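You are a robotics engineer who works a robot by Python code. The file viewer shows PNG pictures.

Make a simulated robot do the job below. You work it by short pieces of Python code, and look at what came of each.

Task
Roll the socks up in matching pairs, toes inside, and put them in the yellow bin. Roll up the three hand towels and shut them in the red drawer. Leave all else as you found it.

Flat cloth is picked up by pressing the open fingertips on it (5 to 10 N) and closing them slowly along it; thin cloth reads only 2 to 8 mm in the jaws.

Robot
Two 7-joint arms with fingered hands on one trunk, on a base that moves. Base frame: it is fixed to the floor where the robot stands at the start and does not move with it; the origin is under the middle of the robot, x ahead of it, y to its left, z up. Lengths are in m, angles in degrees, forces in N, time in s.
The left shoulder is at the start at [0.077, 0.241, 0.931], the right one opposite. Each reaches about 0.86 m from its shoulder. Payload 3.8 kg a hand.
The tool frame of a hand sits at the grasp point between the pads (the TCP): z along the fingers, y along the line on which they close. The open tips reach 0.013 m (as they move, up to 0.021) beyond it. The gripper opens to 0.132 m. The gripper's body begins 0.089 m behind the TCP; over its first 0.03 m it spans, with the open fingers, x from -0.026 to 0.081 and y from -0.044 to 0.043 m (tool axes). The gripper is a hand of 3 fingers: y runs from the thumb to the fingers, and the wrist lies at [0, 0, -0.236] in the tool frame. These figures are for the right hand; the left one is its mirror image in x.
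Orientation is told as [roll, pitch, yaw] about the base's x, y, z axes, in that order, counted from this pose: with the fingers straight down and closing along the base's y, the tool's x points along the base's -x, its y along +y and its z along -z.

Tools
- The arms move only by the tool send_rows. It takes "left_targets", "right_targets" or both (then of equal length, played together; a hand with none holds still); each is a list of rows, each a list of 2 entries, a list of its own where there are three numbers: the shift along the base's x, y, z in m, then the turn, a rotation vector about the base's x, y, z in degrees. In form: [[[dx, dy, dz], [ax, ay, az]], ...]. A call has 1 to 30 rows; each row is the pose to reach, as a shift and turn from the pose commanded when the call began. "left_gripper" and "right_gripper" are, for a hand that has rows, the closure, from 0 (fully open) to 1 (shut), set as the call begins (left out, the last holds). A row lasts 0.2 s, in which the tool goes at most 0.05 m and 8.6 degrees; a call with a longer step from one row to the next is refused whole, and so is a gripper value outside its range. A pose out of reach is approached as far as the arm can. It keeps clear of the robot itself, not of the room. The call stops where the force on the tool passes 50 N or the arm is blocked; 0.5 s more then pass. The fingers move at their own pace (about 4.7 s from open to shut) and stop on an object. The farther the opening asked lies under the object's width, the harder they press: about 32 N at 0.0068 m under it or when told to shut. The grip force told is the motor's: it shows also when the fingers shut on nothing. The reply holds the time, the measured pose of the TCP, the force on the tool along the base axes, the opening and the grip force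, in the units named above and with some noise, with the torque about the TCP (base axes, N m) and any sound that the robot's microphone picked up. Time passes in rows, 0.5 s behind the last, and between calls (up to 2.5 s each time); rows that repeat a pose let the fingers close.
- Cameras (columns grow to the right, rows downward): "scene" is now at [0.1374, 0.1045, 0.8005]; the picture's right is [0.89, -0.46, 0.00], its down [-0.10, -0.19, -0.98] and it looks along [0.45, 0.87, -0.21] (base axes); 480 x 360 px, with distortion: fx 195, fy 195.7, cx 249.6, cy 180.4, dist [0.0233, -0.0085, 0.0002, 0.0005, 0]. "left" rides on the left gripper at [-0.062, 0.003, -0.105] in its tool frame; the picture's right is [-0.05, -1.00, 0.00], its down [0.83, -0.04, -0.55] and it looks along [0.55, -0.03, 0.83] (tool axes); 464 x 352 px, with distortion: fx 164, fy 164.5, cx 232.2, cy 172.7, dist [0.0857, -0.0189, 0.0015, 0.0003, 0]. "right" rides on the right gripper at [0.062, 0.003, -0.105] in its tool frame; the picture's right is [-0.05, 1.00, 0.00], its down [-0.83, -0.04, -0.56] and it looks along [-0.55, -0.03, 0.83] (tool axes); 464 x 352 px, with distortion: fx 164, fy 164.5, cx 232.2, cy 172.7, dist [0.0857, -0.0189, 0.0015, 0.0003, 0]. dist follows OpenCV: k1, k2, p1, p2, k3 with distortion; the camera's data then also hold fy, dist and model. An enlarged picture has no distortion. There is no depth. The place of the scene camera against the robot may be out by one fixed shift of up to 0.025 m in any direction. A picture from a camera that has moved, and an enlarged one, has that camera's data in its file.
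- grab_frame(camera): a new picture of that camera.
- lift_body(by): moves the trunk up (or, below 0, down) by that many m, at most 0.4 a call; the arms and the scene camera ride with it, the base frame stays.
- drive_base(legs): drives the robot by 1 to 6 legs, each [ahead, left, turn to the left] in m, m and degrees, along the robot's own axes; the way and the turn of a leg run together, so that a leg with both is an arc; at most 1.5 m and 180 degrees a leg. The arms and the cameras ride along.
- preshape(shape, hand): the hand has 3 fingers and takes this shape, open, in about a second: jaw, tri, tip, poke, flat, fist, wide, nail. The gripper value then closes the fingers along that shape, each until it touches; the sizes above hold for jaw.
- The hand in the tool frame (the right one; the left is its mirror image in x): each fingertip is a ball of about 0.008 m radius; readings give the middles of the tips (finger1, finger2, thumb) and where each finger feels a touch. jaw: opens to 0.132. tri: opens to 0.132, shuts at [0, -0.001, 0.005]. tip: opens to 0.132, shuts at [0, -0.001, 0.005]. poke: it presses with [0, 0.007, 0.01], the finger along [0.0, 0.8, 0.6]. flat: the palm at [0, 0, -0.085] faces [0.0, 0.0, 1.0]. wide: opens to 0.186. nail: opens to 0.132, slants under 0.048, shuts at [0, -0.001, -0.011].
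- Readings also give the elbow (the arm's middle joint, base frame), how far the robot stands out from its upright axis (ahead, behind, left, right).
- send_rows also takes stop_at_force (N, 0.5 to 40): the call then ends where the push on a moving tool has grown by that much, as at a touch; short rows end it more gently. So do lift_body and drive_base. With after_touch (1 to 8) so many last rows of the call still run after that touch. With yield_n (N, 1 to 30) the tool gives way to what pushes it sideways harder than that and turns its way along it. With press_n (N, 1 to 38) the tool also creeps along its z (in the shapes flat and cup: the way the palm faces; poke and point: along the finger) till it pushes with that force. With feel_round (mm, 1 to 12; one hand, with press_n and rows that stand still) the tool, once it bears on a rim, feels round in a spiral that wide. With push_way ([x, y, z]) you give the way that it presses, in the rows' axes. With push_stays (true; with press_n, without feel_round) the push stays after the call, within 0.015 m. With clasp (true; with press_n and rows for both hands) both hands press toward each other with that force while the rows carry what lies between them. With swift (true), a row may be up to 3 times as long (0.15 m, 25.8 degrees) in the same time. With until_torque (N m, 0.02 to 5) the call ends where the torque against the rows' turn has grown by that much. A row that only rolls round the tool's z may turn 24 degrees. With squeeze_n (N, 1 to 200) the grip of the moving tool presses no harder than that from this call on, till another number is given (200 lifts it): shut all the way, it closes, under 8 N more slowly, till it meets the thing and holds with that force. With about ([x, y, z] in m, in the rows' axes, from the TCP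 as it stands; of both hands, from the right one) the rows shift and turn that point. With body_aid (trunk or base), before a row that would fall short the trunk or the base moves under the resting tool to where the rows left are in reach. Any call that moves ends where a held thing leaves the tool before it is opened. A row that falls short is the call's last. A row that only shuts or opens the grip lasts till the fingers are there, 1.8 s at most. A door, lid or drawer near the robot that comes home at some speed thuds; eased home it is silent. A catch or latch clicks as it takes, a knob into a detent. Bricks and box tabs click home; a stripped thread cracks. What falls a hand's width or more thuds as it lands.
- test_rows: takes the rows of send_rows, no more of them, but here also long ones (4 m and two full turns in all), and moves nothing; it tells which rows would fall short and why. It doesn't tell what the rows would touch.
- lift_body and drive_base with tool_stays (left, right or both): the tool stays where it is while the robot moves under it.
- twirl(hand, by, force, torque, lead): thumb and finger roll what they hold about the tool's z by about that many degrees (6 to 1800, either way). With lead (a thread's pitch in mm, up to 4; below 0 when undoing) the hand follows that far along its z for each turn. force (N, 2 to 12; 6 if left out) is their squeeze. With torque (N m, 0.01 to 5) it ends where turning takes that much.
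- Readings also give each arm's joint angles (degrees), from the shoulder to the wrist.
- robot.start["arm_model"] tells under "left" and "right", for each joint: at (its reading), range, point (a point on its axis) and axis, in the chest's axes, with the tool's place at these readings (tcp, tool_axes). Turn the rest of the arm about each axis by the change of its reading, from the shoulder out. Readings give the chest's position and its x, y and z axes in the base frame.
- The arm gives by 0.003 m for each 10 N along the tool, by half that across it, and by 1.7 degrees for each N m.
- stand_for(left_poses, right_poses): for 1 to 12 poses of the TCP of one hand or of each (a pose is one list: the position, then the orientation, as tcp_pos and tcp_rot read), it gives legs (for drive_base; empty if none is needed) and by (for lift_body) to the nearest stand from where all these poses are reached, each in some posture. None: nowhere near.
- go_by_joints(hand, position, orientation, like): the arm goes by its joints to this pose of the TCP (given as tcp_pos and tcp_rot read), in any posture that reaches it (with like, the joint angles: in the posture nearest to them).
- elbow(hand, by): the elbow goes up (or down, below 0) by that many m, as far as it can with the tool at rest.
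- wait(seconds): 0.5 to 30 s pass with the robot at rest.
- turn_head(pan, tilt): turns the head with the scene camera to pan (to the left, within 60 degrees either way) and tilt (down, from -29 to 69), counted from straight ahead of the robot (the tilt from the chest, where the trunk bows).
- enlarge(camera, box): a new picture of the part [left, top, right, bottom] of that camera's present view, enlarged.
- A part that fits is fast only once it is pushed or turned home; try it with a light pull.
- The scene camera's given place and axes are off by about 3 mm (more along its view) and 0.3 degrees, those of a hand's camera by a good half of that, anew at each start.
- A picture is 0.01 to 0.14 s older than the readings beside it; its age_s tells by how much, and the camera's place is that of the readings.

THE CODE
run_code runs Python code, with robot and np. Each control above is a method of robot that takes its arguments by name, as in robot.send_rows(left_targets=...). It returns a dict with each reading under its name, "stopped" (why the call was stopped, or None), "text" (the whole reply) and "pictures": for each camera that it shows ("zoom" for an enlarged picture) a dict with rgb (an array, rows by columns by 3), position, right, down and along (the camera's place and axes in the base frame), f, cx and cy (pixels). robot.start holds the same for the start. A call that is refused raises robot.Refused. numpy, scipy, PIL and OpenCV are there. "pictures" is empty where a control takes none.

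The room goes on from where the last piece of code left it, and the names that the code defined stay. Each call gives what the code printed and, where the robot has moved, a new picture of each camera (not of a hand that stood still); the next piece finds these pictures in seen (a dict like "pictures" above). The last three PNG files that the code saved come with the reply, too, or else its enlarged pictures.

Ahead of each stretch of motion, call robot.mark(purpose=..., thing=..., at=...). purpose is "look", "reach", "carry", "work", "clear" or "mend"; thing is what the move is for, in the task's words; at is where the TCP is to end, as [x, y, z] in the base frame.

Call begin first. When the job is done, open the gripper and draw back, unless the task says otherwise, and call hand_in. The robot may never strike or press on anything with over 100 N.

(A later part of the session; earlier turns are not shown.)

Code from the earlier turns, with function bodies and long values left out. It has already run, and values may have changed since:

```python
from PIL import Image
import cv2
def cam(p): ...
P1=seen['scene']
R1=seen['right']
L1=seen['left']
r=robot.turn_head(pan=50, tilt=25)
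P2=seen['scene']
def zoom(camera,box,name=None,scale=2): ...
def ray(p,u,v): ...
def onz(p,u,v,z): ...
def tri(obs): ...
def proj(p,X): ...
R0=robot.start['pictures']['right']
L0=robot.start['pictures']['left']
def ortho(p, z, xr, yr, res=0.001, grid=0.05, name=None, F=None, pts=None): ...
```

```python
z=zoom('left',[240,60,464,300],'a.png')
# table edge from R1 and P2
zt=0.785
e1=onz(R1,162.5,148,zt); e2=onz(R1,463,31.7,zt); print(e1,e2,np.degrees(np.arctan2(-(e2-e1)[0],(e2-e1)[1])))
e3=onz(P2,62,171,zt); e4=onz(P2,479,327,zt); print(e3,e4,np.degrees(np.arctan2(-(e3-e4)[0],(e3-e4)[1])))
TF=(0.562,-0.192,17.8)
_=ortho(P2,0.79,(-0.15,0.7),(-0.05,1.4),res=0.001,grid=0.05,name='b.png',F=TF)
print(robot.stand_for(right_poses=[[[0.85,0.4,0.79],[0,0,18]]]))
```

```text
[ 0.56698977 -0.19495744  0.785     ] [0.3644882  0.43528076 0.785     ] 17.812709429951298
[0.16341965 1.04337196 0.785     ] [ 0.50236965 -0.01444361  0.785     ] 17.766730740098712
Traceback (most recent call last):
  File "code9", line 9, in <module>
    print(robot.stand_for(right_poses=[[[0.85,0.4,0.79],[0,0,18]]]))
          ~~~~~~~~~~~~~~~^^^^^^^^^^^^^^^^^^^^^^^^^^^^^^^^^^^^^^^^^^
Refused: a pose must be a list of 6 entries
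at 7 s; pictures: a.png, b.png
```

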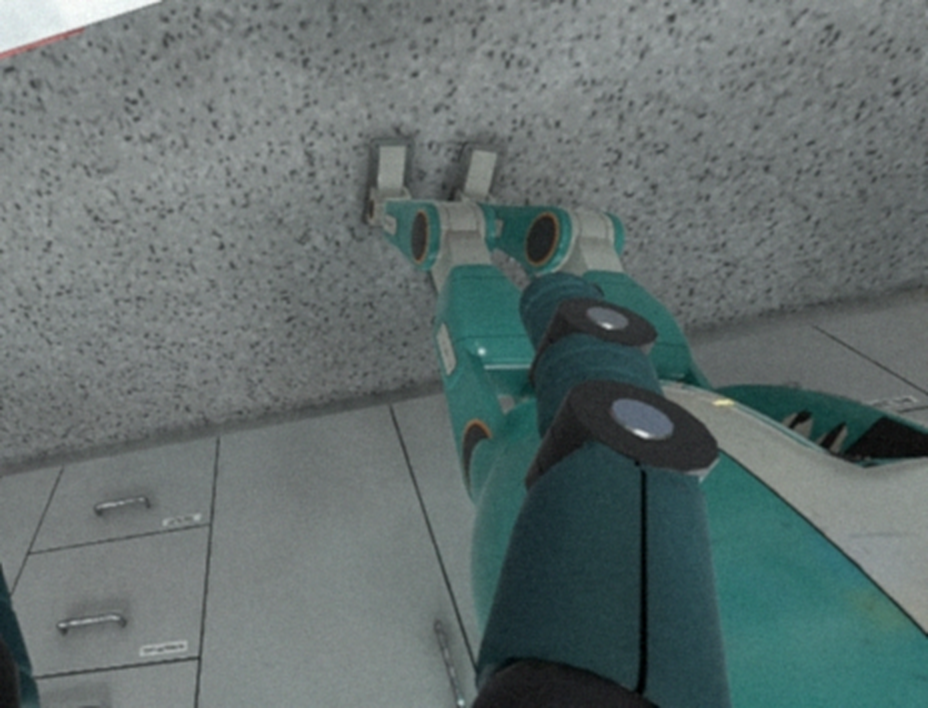

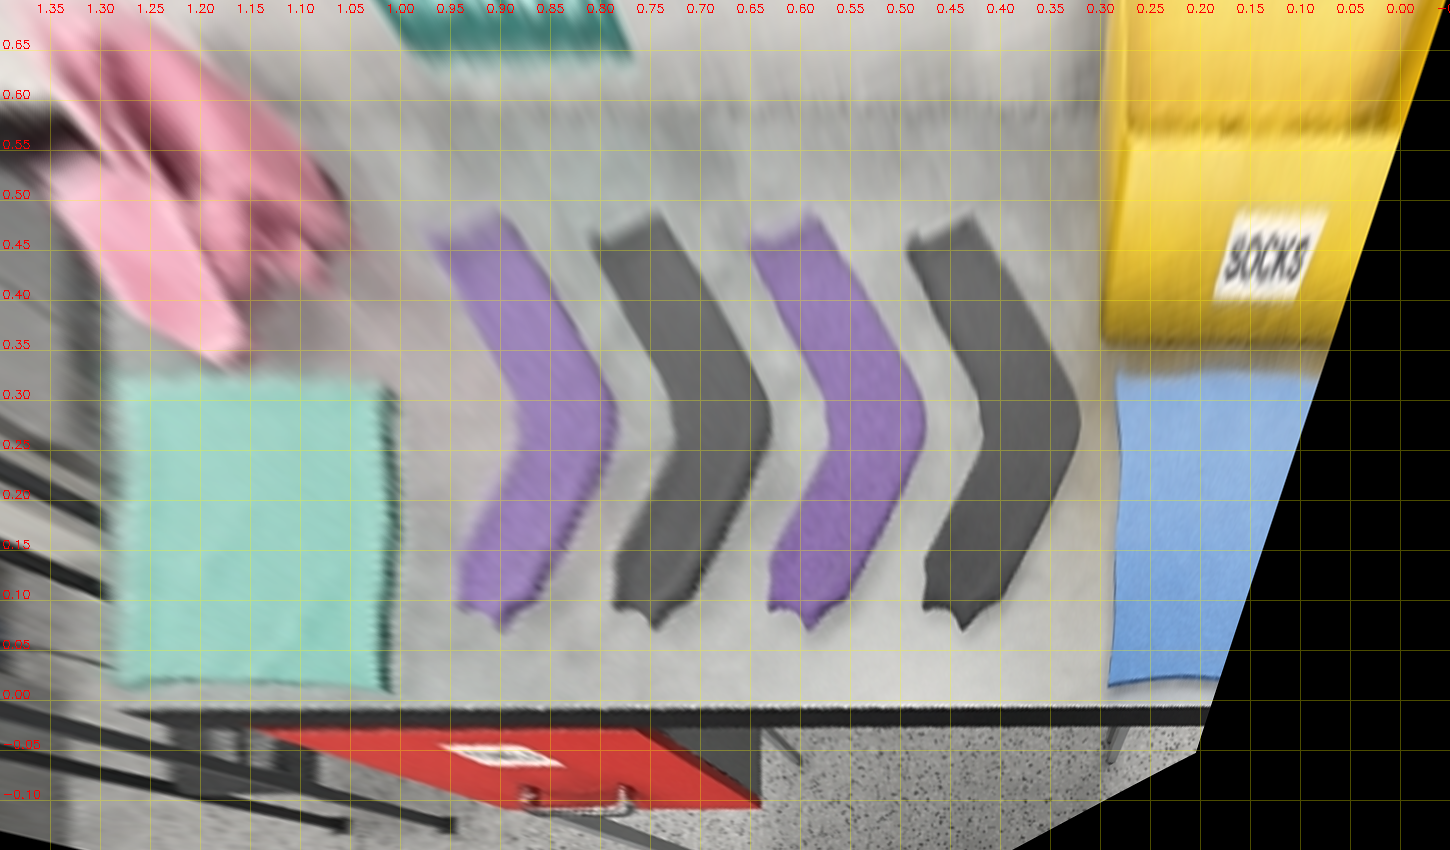

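```python
from scipy.spatial.transform import Rotation as Rot
from scipy.optimize import least_squares
AM=robot.start['arm_model']
R00=np.diag([-1.,1,-1])
def rpy2R(rpy): return Rot.from_euler('xyz',rpy,degrees=True).as_matrix()@R00
def R2rpy(R): return Rot.from_matrix(R@R00.T).as_euler('xyz',degrees=True)
def rv(v): return Rot.from_rotvec(np.radians(v)).as_matrix()
def Rz(a): return rv([0,0,a])
def Ry(a): return rv([0,a,0])
def Rx(a): return rv([a,0,0])
def fk(h,q,full=False):
    m=AM[h];R=np.eye(3);t=np.zeros(3);pts=[];axs=[]
    for i in range(7):
        a=np.array(m['axis'][i]);a=a/np.linalg.norm(a);p=np.array(m['point'][i])
        pts.append(R@p+t);axs.append(R@a)
        Ri=rv(a*(q[i]-m['at'][i]))
        t=R@(p-Ri@p)+t;R=R@Ri
    P=R@np.array(m['tcp'])+t;Rt=R@np.array(m['tool_axes']).T
    return (P,Rt,np.array(pts),np.array(axs)) if full else (P,Rt)
st=robot.wait.__doc__
last=r
def chest(r): return np.array(r['chest position']),np.array(r['chest axes']).T
cp,cR=chest(last)
for h in ('left','right'):
    P,Rt=fk(h,last[h+'_joint angles']);print(h,cp+cR@P,R2rpy(cR@Rt),last[h+'_tcp_pos'],last[h+'_tcp_rot'])
def ik(h,P,R,q0,iters=60):
    lo,hi=np.array(AM[h]['range']).T;lo=lo+3;hi=hi-3;q=np.clip(np.array(q0,float),lo,hi)
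    for it in range(iters):
        p,r_,pts,axs=fk(h,q,True)
        e=np.r_[P-p,0.25*Rot.from_matrix(R@r_.T).as_rotvec()]
        if np.linalg.norm(e)<5e-4:break
        J=np.vstack([np.cross(axs,p-pts).T,0.25*axs.T]);w=np.ones(7)
        for k in range(3):
            Jw=J*w;dq=w*(Jw.T@np.linalg.solve(Jw@Jw.T+1e-3*np.eye(6),e))
            blk=((q>=hi-1e-6)&(dq>0))|((q<=lo+1e-6)&(dq<0))
            if not blk.any():break
            w[blk]=0
        dq=np.degrees(dq);dq*=min(1,15/max(1e-9,abs(dq).max()));q=np.clip(q+dq,lo,hi)
    return q,np.linalg.norm(e)
# reach table: right hand, lean about y (neg = pointing forward), robot-frame positions
for y in (0.0,-0.12):
  print('y',y)
  for x in (0.35,0.42,0.5,0.57,0.65,0.72):
    ok=[]
    for lean in (-75,-60,-45,-30,-15,0,15,30,45,60):
        R=Ry(lean)@Rz(-90)@R00
        best=9
        for q0 in ([60,40,-50,80,90,-90,-90],[20,30,0,90,0,60,0],[30,40,-30,90,20,-60,0]):
            q,e=ik('right',cR.T@(np.array([x,y,0.80])-cp),cR.T@R,q0);best=min(best,e)
            if e<2e-3:break
        if best<2e-3: ok.append(lean)
    print(x,ok)
```

```text
left [0.29399982 0.41574595 1.06497475] [0.09811685 0.02011028 0.30267353] [0.2944, 0.4158, 1.0656] [0.1, 0.0, 0.3]
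right [0.43729559 0.00327246 1.10302019] [ 0.07472603 -0.23120591  0.17368983] [0.4369, 0.0034, 1.1034] [0.1, -0.2, 0.3]
y 0.0
0.35 [-75, -60, -45, -30, -15, 0, 15, 30, 45]
0.42 [-75, -60, -45, -30, -15, 0, 15, 30]
0.5 [-75, -60, -45, -30, -15, 0, 15]
0.57 [-75, -60, -45, -30, -15, 0]
0.65 [-75, -60, -45, -30]
0.72 [-75, -60, -45]
y -0.12
0.35 [-75, -60, -45, -30, -15, 0, 15, 30, 45, 60]
0.42 [-75, -60, -45, -30, -15, 0, 15, 30, 45]
0.5 [-75, -60, -45, -30, -15, 0, 15]
0.57 [-75, -60, -45, -30, -15, 0]
0.65 [-75, -60, -45, -30, -15]
0.72 [-75, -60, -45, -30]
at 7 s; pictures: none, as the robot has not moved
```

```python
cur=np.array(last['right_tcp_pos'])
for z_ in (0.79,0.6):
    rows=[[list(np.array([x,0.0,z_])-cur),[0,0,-90]] for x in (0.42,0.36,0.32,0.28,0.24,0.2,0.16,0.12)]
    t=robot.test_rows(right_targets=rows); print(z_,t['text'] if isinstance(t,dict) else t)
Image.fromarray(L1['rgb']).resize((1392,1056),Image.LANCZOS).save('a.png')
Image.fromarray(L0['rgb']).resize((1392,1056),Image.LANCZOS).save('b.png')
```

```text
0.79 right hand would fall short: row 7, 8 (row 7: the arm would meet the robot's body; short by 0.043 m and 0.0 degrees; no clear posture reaches the last pose from here; it does with the base -0.071 m ahead and 0.071 to the left; it does with the tool turned by [0.0, 30.0, 0.0] degrees about the base axes; with body_aid the robot looks for a place from which the rows are in reach)
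right fingertips at the last pose, as now bent (base frame): [[0.194, 0.012, 0.786], [0.194, -0.012, 0.786], [0.045, 0.0, 0.786]]
0.6 every row is in reach
right fingertips at the last pose, as now bent (base frame): [[0.194, 0.012, 0.596], [0.194, -0.012, 0.596], [0.045, 0.0, 0.596]]
at 7 s; pictures: scene, a.png, b.png
```

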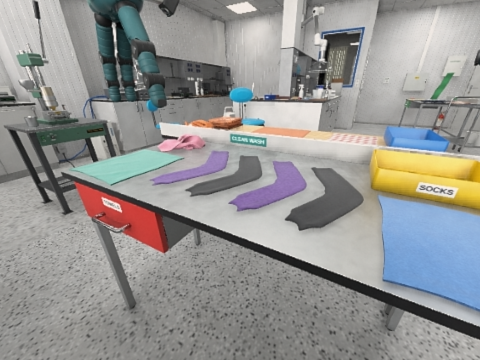

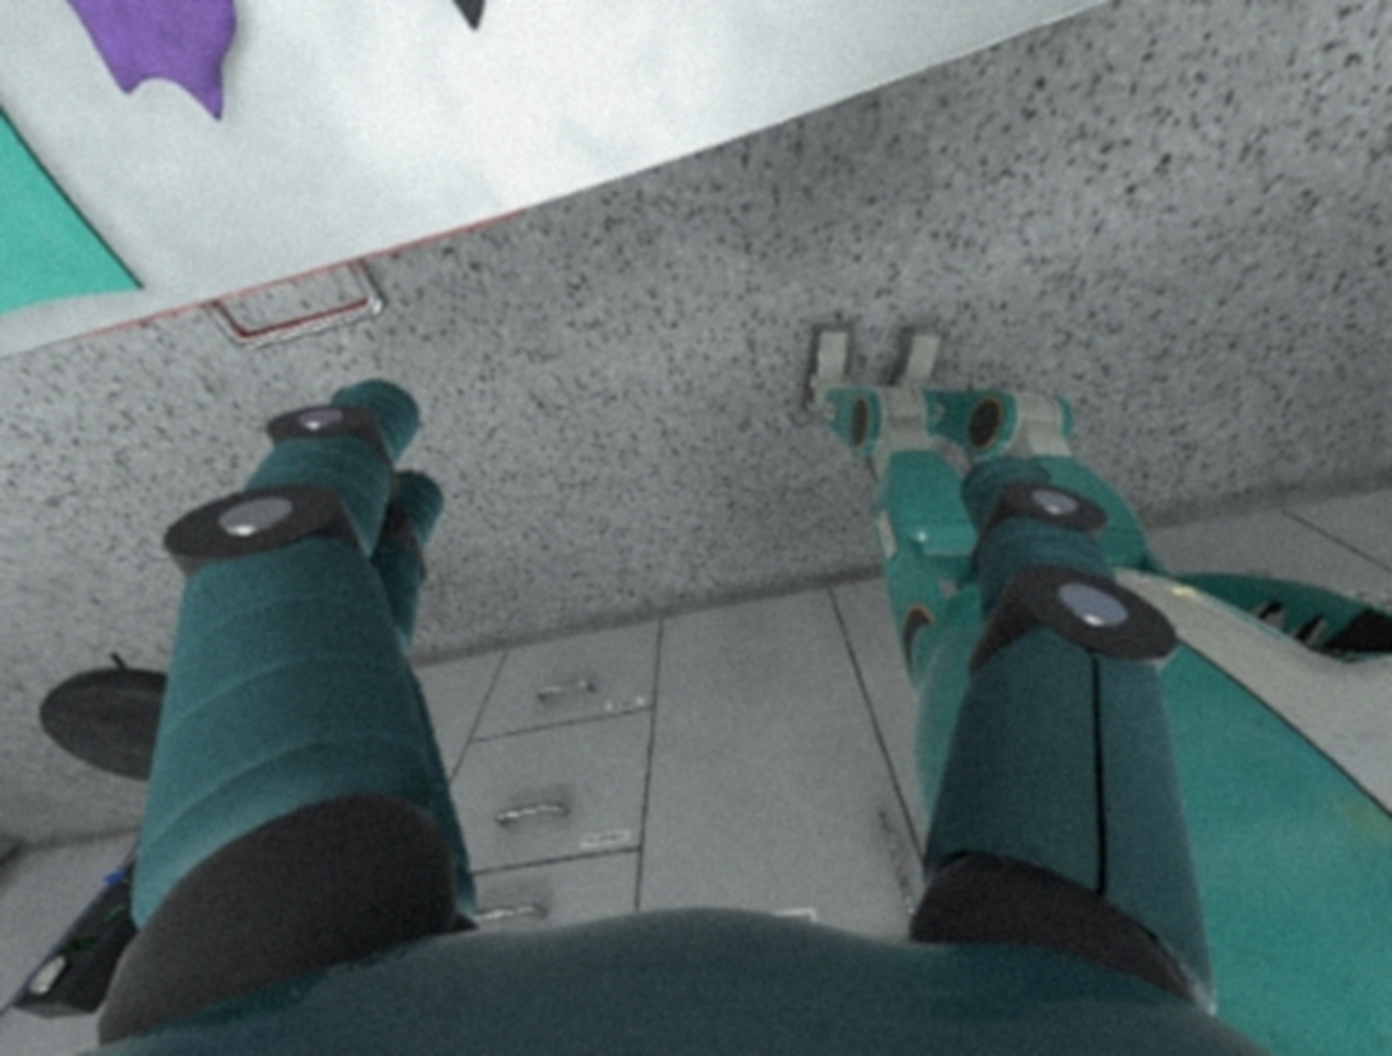

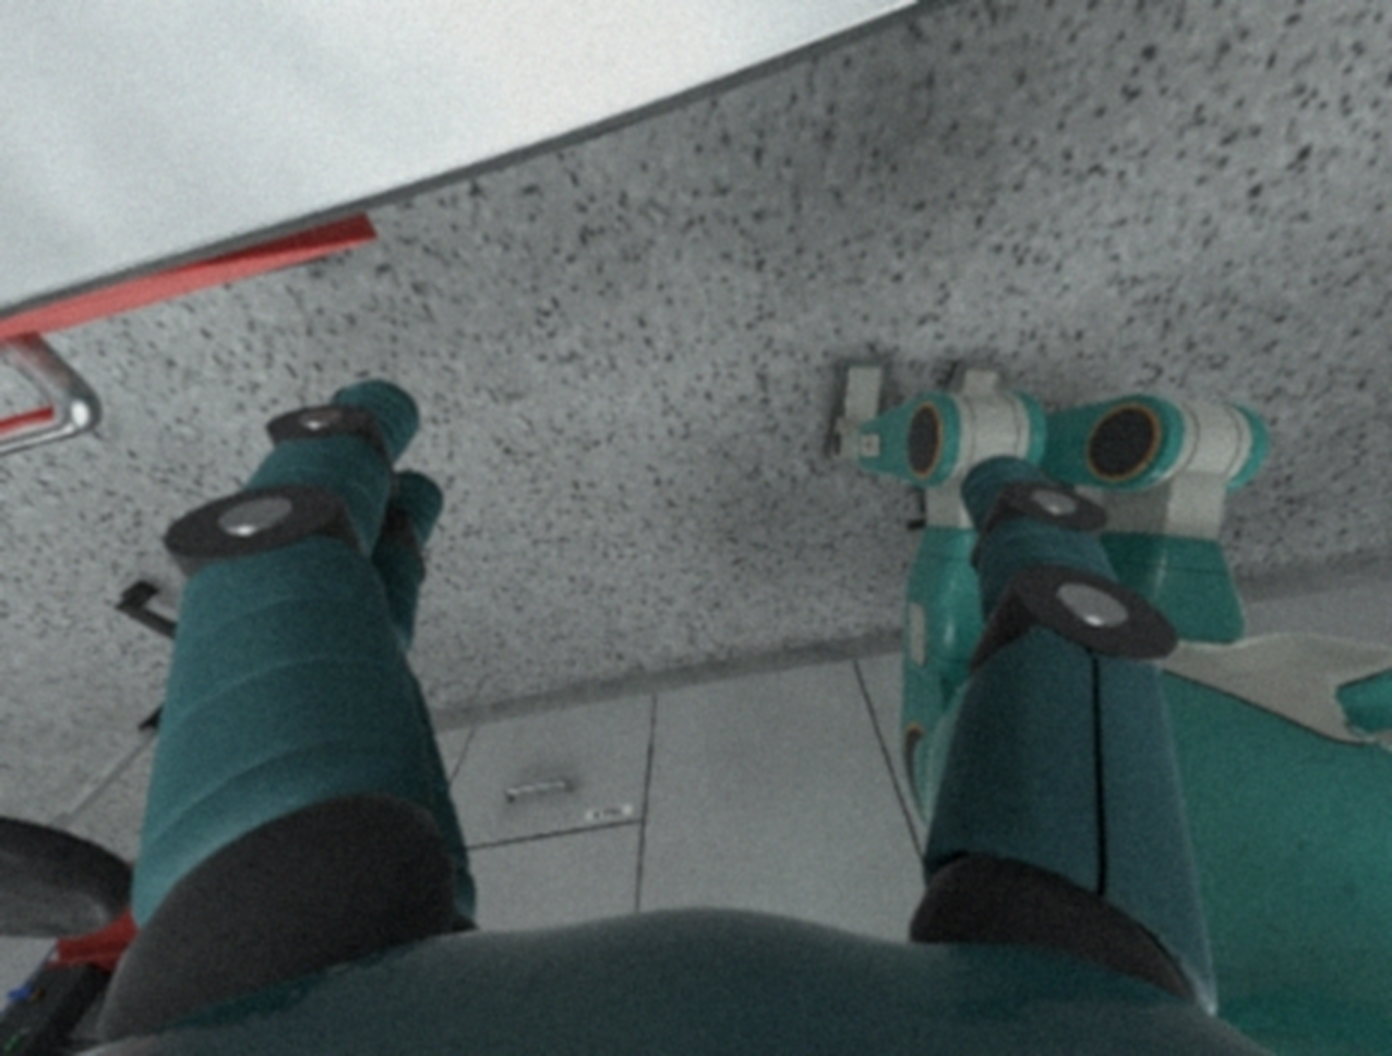

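```python
TH=17.8; TO=np.array([0.562,-0.192,0.0]); RT=Rz(TH)
def T2B(p): return TO+RT@np.array(p,float)
def B2T(p): return RT.T@(np.array(p,float)-TO)
def leg_to(r,tx,ty,th=0):
    x,y,hd=r['robot x, y, heading']; g=T2B([tx,ty,0]); dth=TH+th-hd
    d=Rz(-hd-dth/2)@np.array([g[0]-x,g[1]-y,0]); a=np.radians(dth/2); k=1 if abs(a)<1e-6 else a/np.sin(a)
    return [float(d[0]*k),float(d[1]*k),float(dth)]
lg=leg_to(last,-0.26,0.62); print(lg)
robot.mark(purpose="reach", thing="the socks", at=T2B([0.177,0.62,1.10]).tolist())
r=robot.drive_base(legs=[lg]); print(r['text'])
r=robot.turn_head(pan=0,tilt=50); print(r['text']); last=r
print(B2T(list(r['robot x, y, heading'][:2])+[0]))
```

```text
[0.17044147792606218, 0.29573158116007775, 17.900000000000002]
time: 9.8
left_tcp_pos: [0.2745, 0.8037, 1.0656]
left_tcp_rot: [0.0, -0.1, 18.2]
left_ft_force: [0.1, 0.0, -0.2]
left_torque: [0.0, 0.03, 0.0]
left_opening: 0.1318
left_grip_force: 0.1
left_shape: jaw
left_fingertips: [[-0.0129, 0.0735, 0.0048], [0.0116, 0.0739, 0.0057], [-0.0002, -0.0754, 0.0042]]
left_joint angles: [-12.1, 102.3, 35.9, 120.1, -71.3, 97.0, -56.0]
left_elbow: [-0.016, 0.8558, 1.2568]
right_tcp_pos: [0.5366, 0.4555, 1.104]
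right_tcp_rot: [0.0, -0.2, 18.1]
right_ft_force: [0.0, 0.1, 0.1]
right_torque: [-0.01, 0.0, 0.01]
right_opening: 0.1318
right_grip_force: 0.0
right_shape: jaw
right_fingertips: [[0.0117, 0.0741, 0.0053], [-0.0122, 0.0743, 0.0045], [0.0, -0.0754, 0.0033]]
right_joint angles: [102.2, 32.1, -58.0, 86.3, 96.9, -106.7, -12.6]
right_elbow: [0.534, 0.169, 1.2511]
trunk travel left (down, up): [-0.478, 0.004]
robot x, y, heading: [0.1234, 0.3162, 17.9]
stands out: [0.48, 0.28, 0.63, 0.33]
chest position: [0.1085, 0.3133, 1.1809]
chest axes: [[0.9425, 0.3036, -0.1397], [-0.3068, 0.9518, -0.0011], [0.1327, 0.0439, 0.9902]]
head pan, tilt: [45.8, 25.1]
time: 11.3
left_tcp_pos: [0.2749, 0.802, 1.0661]
left_tcp_rot: [0.1, -0.1, 18.2]
left_ft_force: [0.0, -0.1, 0.2]
left_torque: [0.02, 0.01, 0.0]
left_opening: 0.1318
left_grip_force: 0.1
left_shape: jaw
left_fingertips: [[-0.0129, 0.0735, 0.0048], [0.0116, 0.0739, 0.0057], [-0.0002, -0.0754, 0.0042]]
left_joint angles: [-12.1, 102.4, 35.9, 120.1, -71.3, 97.0, -55.9]
left_elbow: [-0.0162, 0.8551, 1.2569]
right_tcp_pos: [0.5369, 0.4539, 1.1039]
right_tcp_rot: [0.1, -0.3, 18.1]
right_ft_force: [0.1, 0.0, 0.2]
right_torque: [-0.02, 0.03, 0.0]
right_opening: 0.1318
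right_grip_force: 0.1
right_shape: jaw
right_fingertips: [[0.0117, 0.0741, 0.0053], [-0.0122, 0.0743, 0.0045], [0.0, -0.0754, 0.0033]]
right_joint angles: [102.2, 32.1, -57.9, 86.3, 96.8, -106.6, -12.6]
right_elbow: [0.5339, 0.168, 1.251]
trunk travel left (down, up): [-0.478, 0.004]
robot x, y, heading: [0.1233, 0.3158, 17.8]
stands out: [0.48, 0.28, 0.63, 0.34]
chest position: [0.1088, 0.3118, 1.1806]
chest axes: [[0.9425, 0.3035, -0.1397], [-0.3065, 0.9519, 0.0], [0.133, 0.0428, 0.9902]]
head pan, tilt: [0.0, 49.9]
[-0.26246709  0.61759984  0.        ]
at 11 s; pictures: scene, right, left
```

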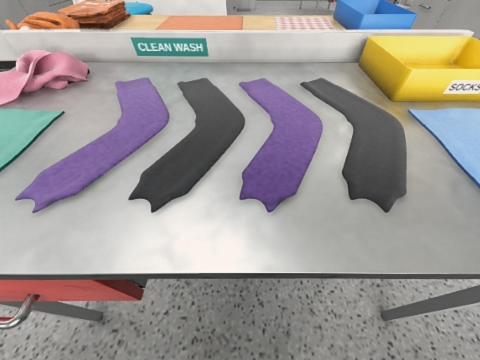

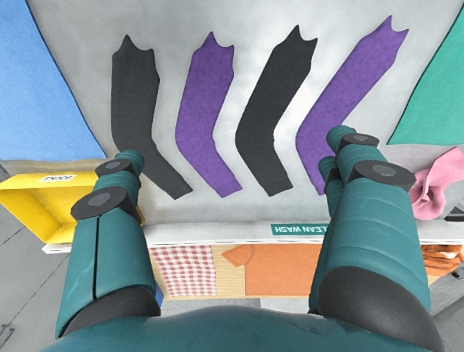

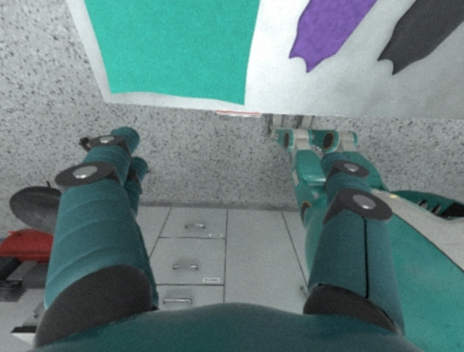

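```python
S3=seen['scene'];R3=seen['right'];L3=seen['left']
zs=zoom('scene',[0,60,440,230],'a.png',3)
zr=zoom('right',[90,5,420,210],'b.png',3)
zp=zoom('right',[384,140,464,225],'c.png',2)
print(cam(zs),zs['rgb'].shape);print(cam(zr),zr['rgb'].shape)
```

```text
{'position': [0.314, 0.378, 1.0148], 'right': [0.3068, -0.9518, 0.0], 'down': [-0.7284, -0.2348, -0.6437], 'along': [0.6126, 0.1975, -0.7653], 'f': 215.5, 'cx': 272.9, 'cy': 206.2, 'age_s': 0.051} (358, 480, 3)
{'position': [0.4776, 0.4374, 1.208], 'right': [-0.2612, 0.9653, 0.0017], 'down': [0.8001, 0.2155, 0.5597], 'along': [0.5399, 0.1476, -0.8287], 'f': 245.8, 'cx': 202.4, 'cy': 250.4, 'age_s': 0.04} (354, 464, 3)
at 11 s; pictures: a.png, b.png, c.png
```

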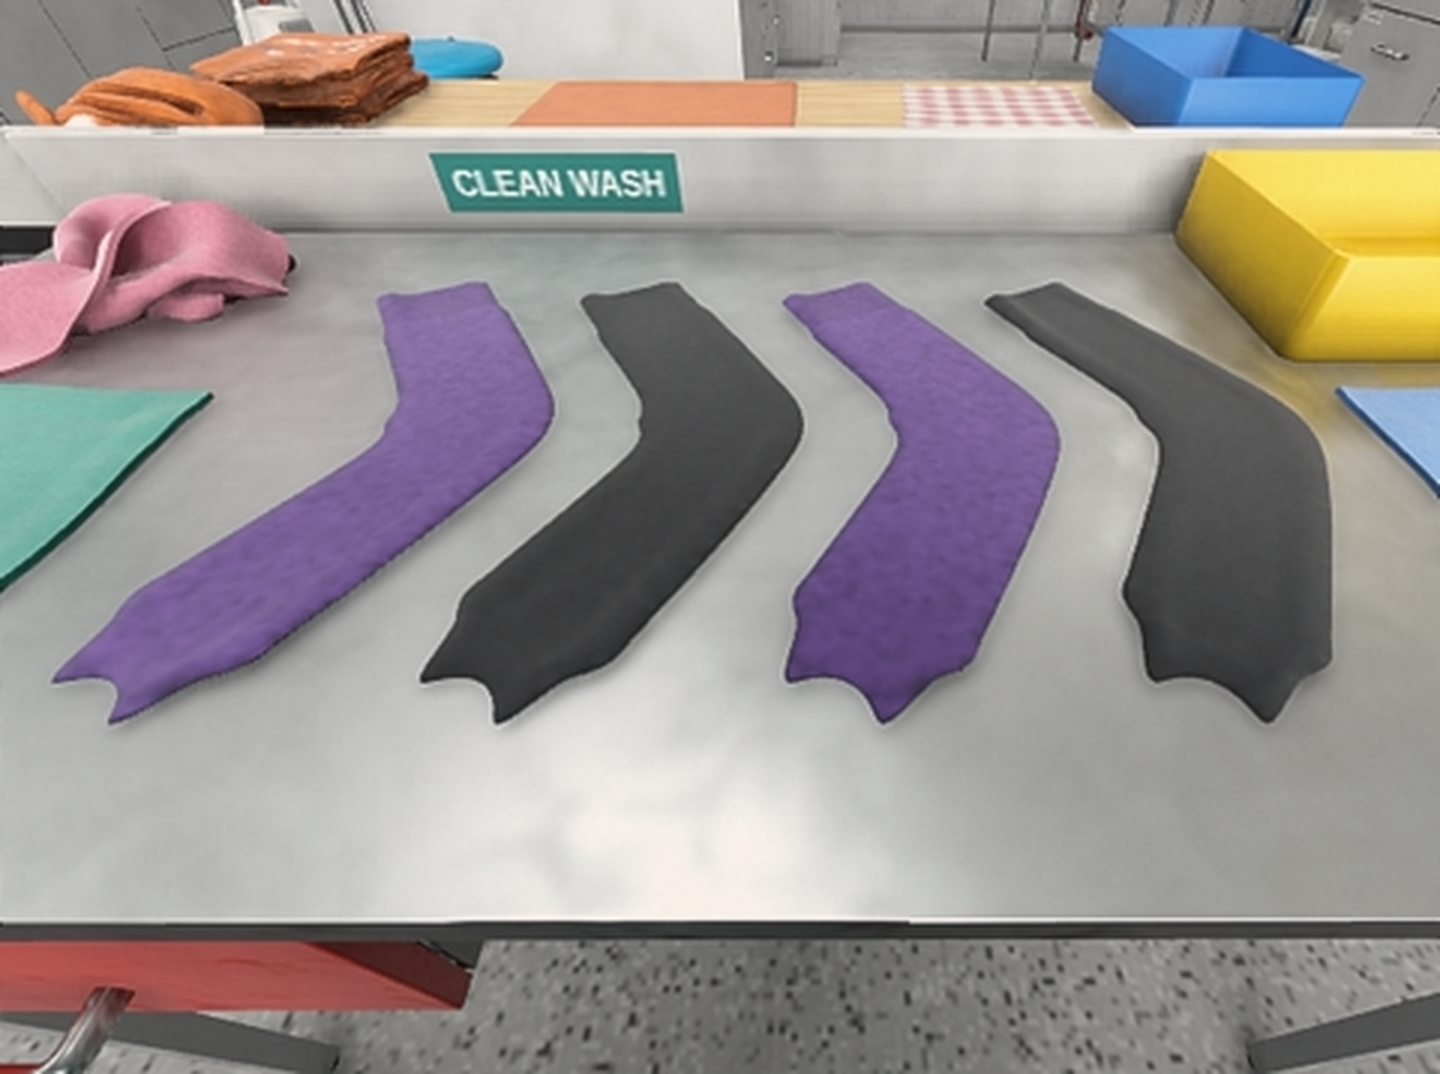

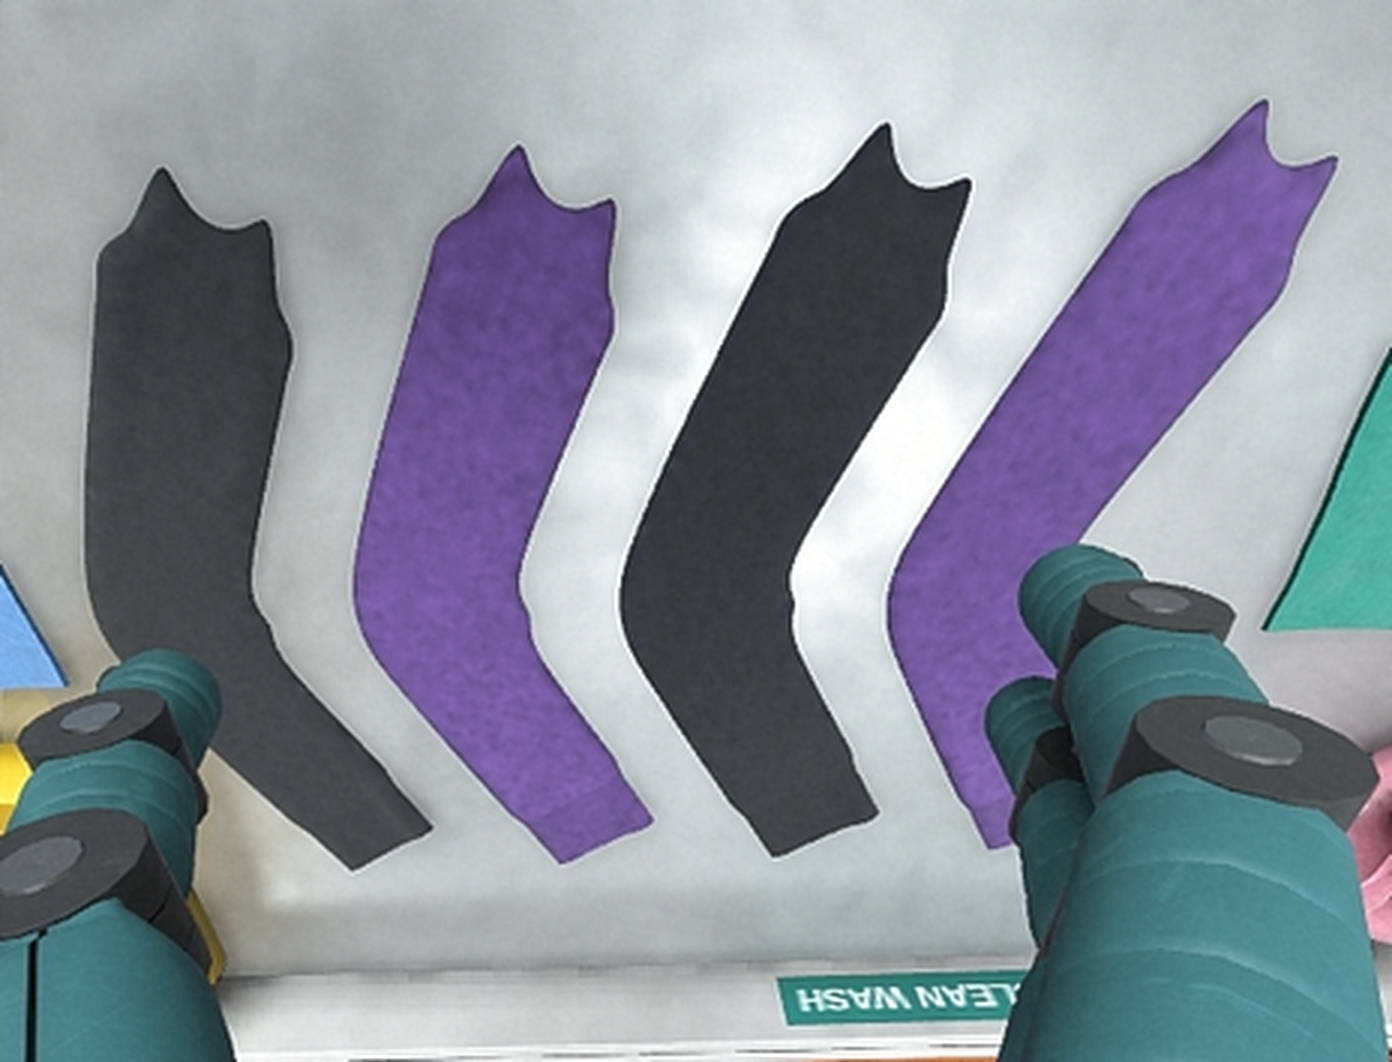

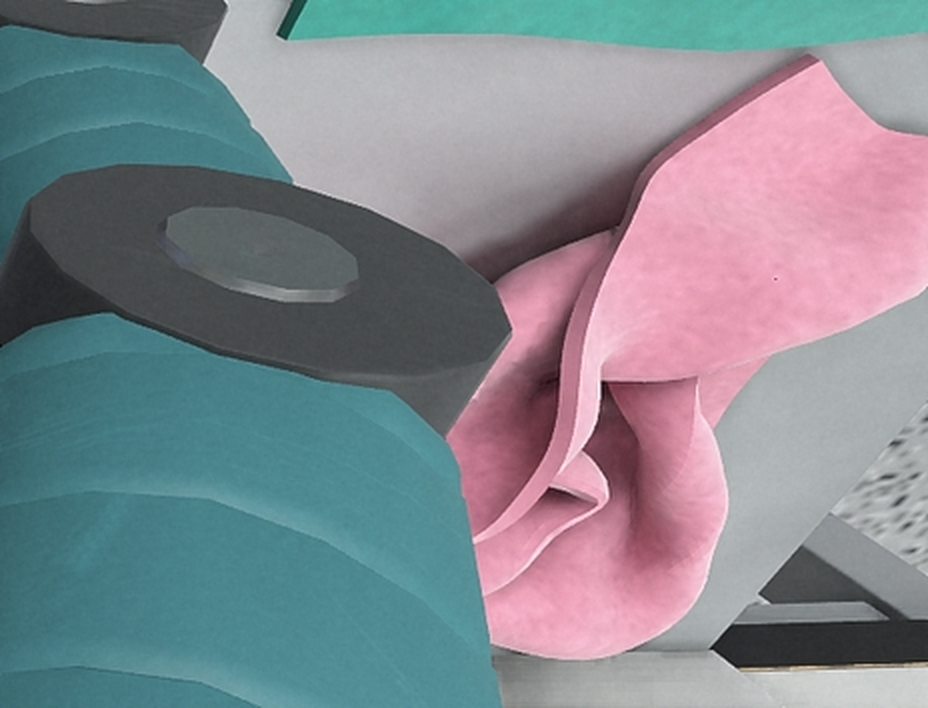

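```python
zl=zoom('left',[230,0,430,120],'a.png',3)
print(cam(zl))
```

```text
{'position': [0.3324, 0.8244, 1.1722], 'right': [0.3613, -0.9325, -0.0018], 'down': [-0.7764, -0.3018, 0.5533], 'along': [-0.5166, -0.1985, -0.833], 'f': 410.8, 'cx': 5.5, 'cy': 418.8, 'age_s': 0.035}
at 11 s; pictures: a.png
```

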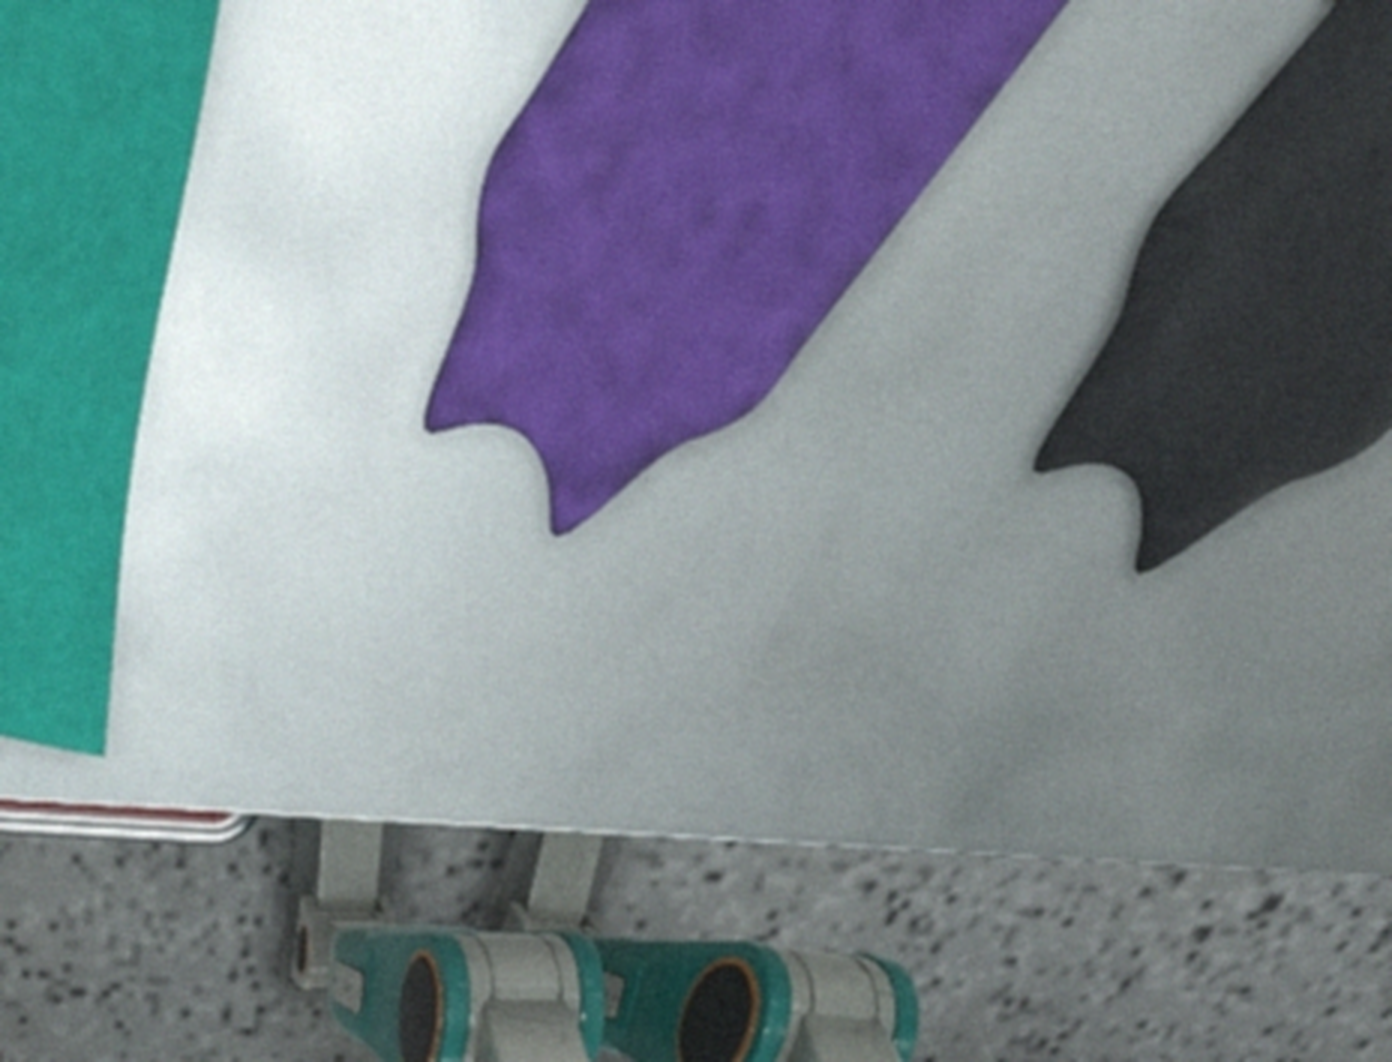

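```python
k3=lambda p:((p[0]+0.5)/3-0.5,(p[1]+0.5)/3-0.5)
sp=[(1268,722),(1152,682),(884,722),(787,680),(499,722),(421,682),(110,722),(52,683),(1057,283),(985,299),(868,283),(783,300),(678,283),(582,299)]
rp=[(163,168),(266,221),(519,146),(613,200),(887,124),(969,180),(1265,100),(1336,157),(356,869),(433,829),(563,863),(653,822),(776,856),(877,814)]
lp={4:(1141,573),5:(1036,470),6:(557,535),7:(427,431)}
for i in lp:
    X,e=tri([(zr,*k3(rp[i])),(zl,*k3(lp[i]))]);print(i,B2T(X).round(4),e)
def sh(p,d):
    q=dict(p);q['position']=np.array(p['position'])+d;return q
def res(d):
    out=[]
    for i in range(len(sp)):
        obs=[(sh(zs,RT@d),*k3(sp[i])),(zr,*k3(rp[i]))]+([(zl,*k3(lp[i]))] if i in lp else [])
        rs=[ray(*o) for o in obs];A=np.zeros((3,3));b=np.zeros(3)
        for o,dd in rs:
            M=np.eye(3)-np.outer(dd,dd);A+=M;b+=M@o
        x=np.linalg.solve(A,b)
        for o,dd in rs: out+=list((np.eye(3)-np.outer(dd,dd))@(x-o))
    return np.array(out)
sol=least_squares(res,np.zeros(3));print(sol.x,np.abs(sol.fun).max())
for i in range(len(sp)):
    X,e=tri([(sh(zs,RT@sol.x),*k3(sp[i])),(zr,*k3(rp[i]))]);print(i,B2T(X).round(4),e)
```

```text
4 [0.0763 0.7444 0.8058] [0.0039, 0.0039]
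5 [0.0966 0.7832 0.8054] [0.0039, 0.0039]
6 [0.0759 0.8988 0.8059] [0.0038, 0.0038]
7 [0.0959 0.9376 0.806 ] [0.0037, 0.0037]
[ 0.00252373 -0.00419144  0.01710921] 0.0037866839030103864
0 [0.0732 0.4394 0.8123] [0.0004, 0.0004]
1 [0.0932 0.477  0.8106] [0.0001, 0.0001]
2 [0.0731 0.5898 0.8121] [0.0005, 0.0005]
3 [0.0929 0.6284 0.8121] [0.0004, 0.0004]
4 [0.0734 0.7418 0.8111] [0.0009, 0.0009]
5 [0.0932 0.7806 0.8099] [0.0006, 0.0006]
6 [0.073  0.8944 0.8114] [0.0006, 0.0006]
7 [0.0927 0.9339 0.8096] [0.0006, 0.0006]
8 [0.4718 0.4272 0.8129] [0.0007, 0.0007]
9 [0.4338 0.491  0.8171] [0.0008, 0.0008]
10 [0.4743 0.5765 0.8117] [0.0002, 0.0002]
11 [0.4365 0.642  0.815 ] [0.0005, 0.0005]
12 [0.4755 0.7285 0.8111] [0.001, 0.001]
13 [0.4361 0.7935 0.8158] [0.0004, 0.0004]
at 11 s; pictures: none, as the robot has not moved
```

```python
from scipy.spatial.transform import Slerp
from scipy.interpolate import PchipInterpolator
SHIFT=RT@np.array([0.003,-0.003,0.012])
def ori(yaw=0,lean=0,spin=-90,side=0): return Rz(yaw)@Ry(lean)@Rx(side)@Rz(spin)@R00   # in table frame
def meas(r,h): return B2T(r[h+'_tcp_pos']), RT.T@rpy2R(r[h+'_tcp_rot'])
CMD={h:meas(last,h) for h in ('left','right')}
def resync(hs=('left','right')):
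    for h in hs: CMD[h]=meas(last,h)
def path(h,wps,v=0.04,w=7.5,n=None,ease=True,start=None):
    p0,R0_=start or CMD[h]
    Ps=[np.array(p0,float)];Rs=[R0_]
    for p,R in wps:
        Ps.append(Ps[-1] if p is None else np.array(p,float));Rs.append(Rs[-1] if R is None else R)
    d=[max(np.linalg.norm(Ps[i+1]-Ps[i])/v,np.degrees(Rot.from_matrix(Rs[i+1]@Rs[i].T).magnitude())/w,1e-3) for i in range(len(wps))]
    s=np.r_[0,np.cumsum(d)];sl=Slerp(s,Rot.from_matrix(Rs));ip=PchipInterpolator(s,np.array(Ps))
    N=n or max(1,int(np.ceil(s[-1]))+(1 if ease and s[-1]>2 else 0))
    while True:
        wt=np.ones(N)
        if ease and N>=4: wt[0]=wt[-1]=0.5
        t=np.clip(np.cumsum(wt)/wt.sum()*s[-1],0,s[-1])
        out=[(ip(x),sl(x).as_matrix()) for x in t];a=[(p0,R0_)]+out
        if all(np.linalg.norm(a[i+1][0]-a[i][0])<0.049 and np.degrees(Rot.from_matrix(a[i+1][1]@a[i][1].T).magnitude())<8.5 for i in range(N)): return out
        N+=1
def rows_of(h,poses):
    p0,R0_=CMD[h]
    return [[(RT@(p-p0)).tolist(),(RT@Rot.from_matrix(R@R0_.T).as_rotvec(degrees=True)).tolist()] for p,R in poses]
def tips(r,h):
    p,R=meas(r,h);return np.array([p+R@np.array(t) for t in r[h+'_fingertips']])
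def show(r,hs):
    for h in hs:
        p,R=meas(r,h);z=R[:,2]
        print(h,'T',p.round(4),'z-axis',z.round(2),'F',(RT.T@np.array(r[h+'_ft_force'])).round(1),'open',r[h+'_opening'],'grip',r[h+'_grip_force'],'q',r[h+'_joint angles'],'tipz',tips(r,h)[:,2].round(4))
    extra=[l for l in r['text'].split('\n') if not any(l.startswith(k) for k in ('left_','right_','trunk','robot x','stands','chest','head pan'))or 'touch' in l]
    print('   ',' | '.join(extra))
def pad(a,n): return a+[a[-1]]*(n-len(a))
def send(right=None,left=None,rg=None,lg=None,test=False,quiet=False,**kw):
    global last
    P={h:p for h,p in (('right',right),('left',left)) if p is not None};n=max(len(p) for p in P.values())
    P={h:pad(list(p),n) for h,p in P.items()}
    if test:
        idx=sorted(set(np.linspace(0,n-1,min(n,30)).round().astype(int)))
        t=robot.test_rows(**{h+'_targets':rows_of(h,[p[i] for i in idx]) for h,p in P.items()});print(t['text'].split('\n')[0] if 'every row' in t['text'] else t['text']);return 'every row' in t['text']
    for i0 in range(0,n,30):
        a={h+'_targets':rows_of(h,p[i0:i0+30]) for h,p in P.items()}
        if rg is not None:a['right_gripper']=float(rg)
        if lg is not None:a['left_gripper']=float(lg)
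        r=robot.send_rows(**a,**kw);last=r
        for h,p in P.items():
            tgt=p[i0:i0+30][-1];m=meas(r,h)
            if r['stopped'] or 'press_n' in kw or 'yield_n' in kw or np.linalg.norm(m[0]-tgt[0])>0.008: CMD[h]=m
            else: CMD[h]=tgt
        if r['stopped']:break
    if not quiet or r['stopped']: show(r,P.keys())
    return r
def mark(purpose,thing,p): robot.mark(purpose=purpose,thing=thing,at=T2B(p).round(4).tolist())
def gval(o): return float(np.clip(1-o/0.132,0,1))
def dirv(yaw): return np.array([np.cos(np.radians(yaw)),np.sin(np.radians(yaw)),0])
toeG2=np.array([0.084,0.763,0]);c=toeG2+0.028*dirv(-27)
pa=path('right',[([c[0],c[1],0.865],ori(-27))])
print(len(pa))
if send(right=pa,test=True):
    mark('reach','grey sock',[c[0],c[1],0.82])
    r=send(right=pa,rg=gval(0.06))
    print(r['right_fingertips'])
```

```text
17
every row is in reach
right T [0.1087 0.7504 0.8652] z-axis [ 0. -0. -1.] F [ 0.1 -0.1  0. ] open 0.0603 grip 0.1 q [92.5, 9.3, -80.8, 80.2, 83.2, -82.0, 116.5] tipz [0.8607 0.8601 0.8616]
    time: 15.2 | right joints allow a turn about the tool's z of: [70.0, -280.0]
[[0.0121, 0.0376, 0.0046], [-0.0117, 0.0376, 0.0053], [-0.0005, -0.0388, 0.0035]]
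at 15 s; pictures: scene, right
```

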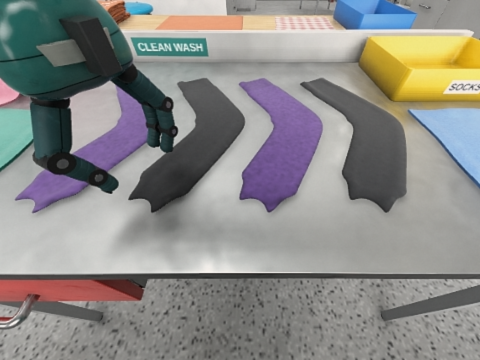

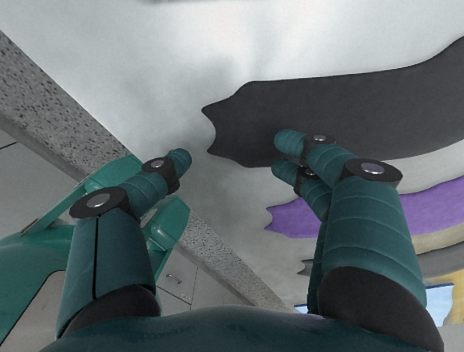

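```python
S4=seen['scene'];R4=seen['right']
za=zoom('scene',[10,60,230,225],'a.png',3)
zb=zoom('right',[60,60,420,330],'b.png',3)
```

```text
at 15 s; pictures: a.png, b.png
```

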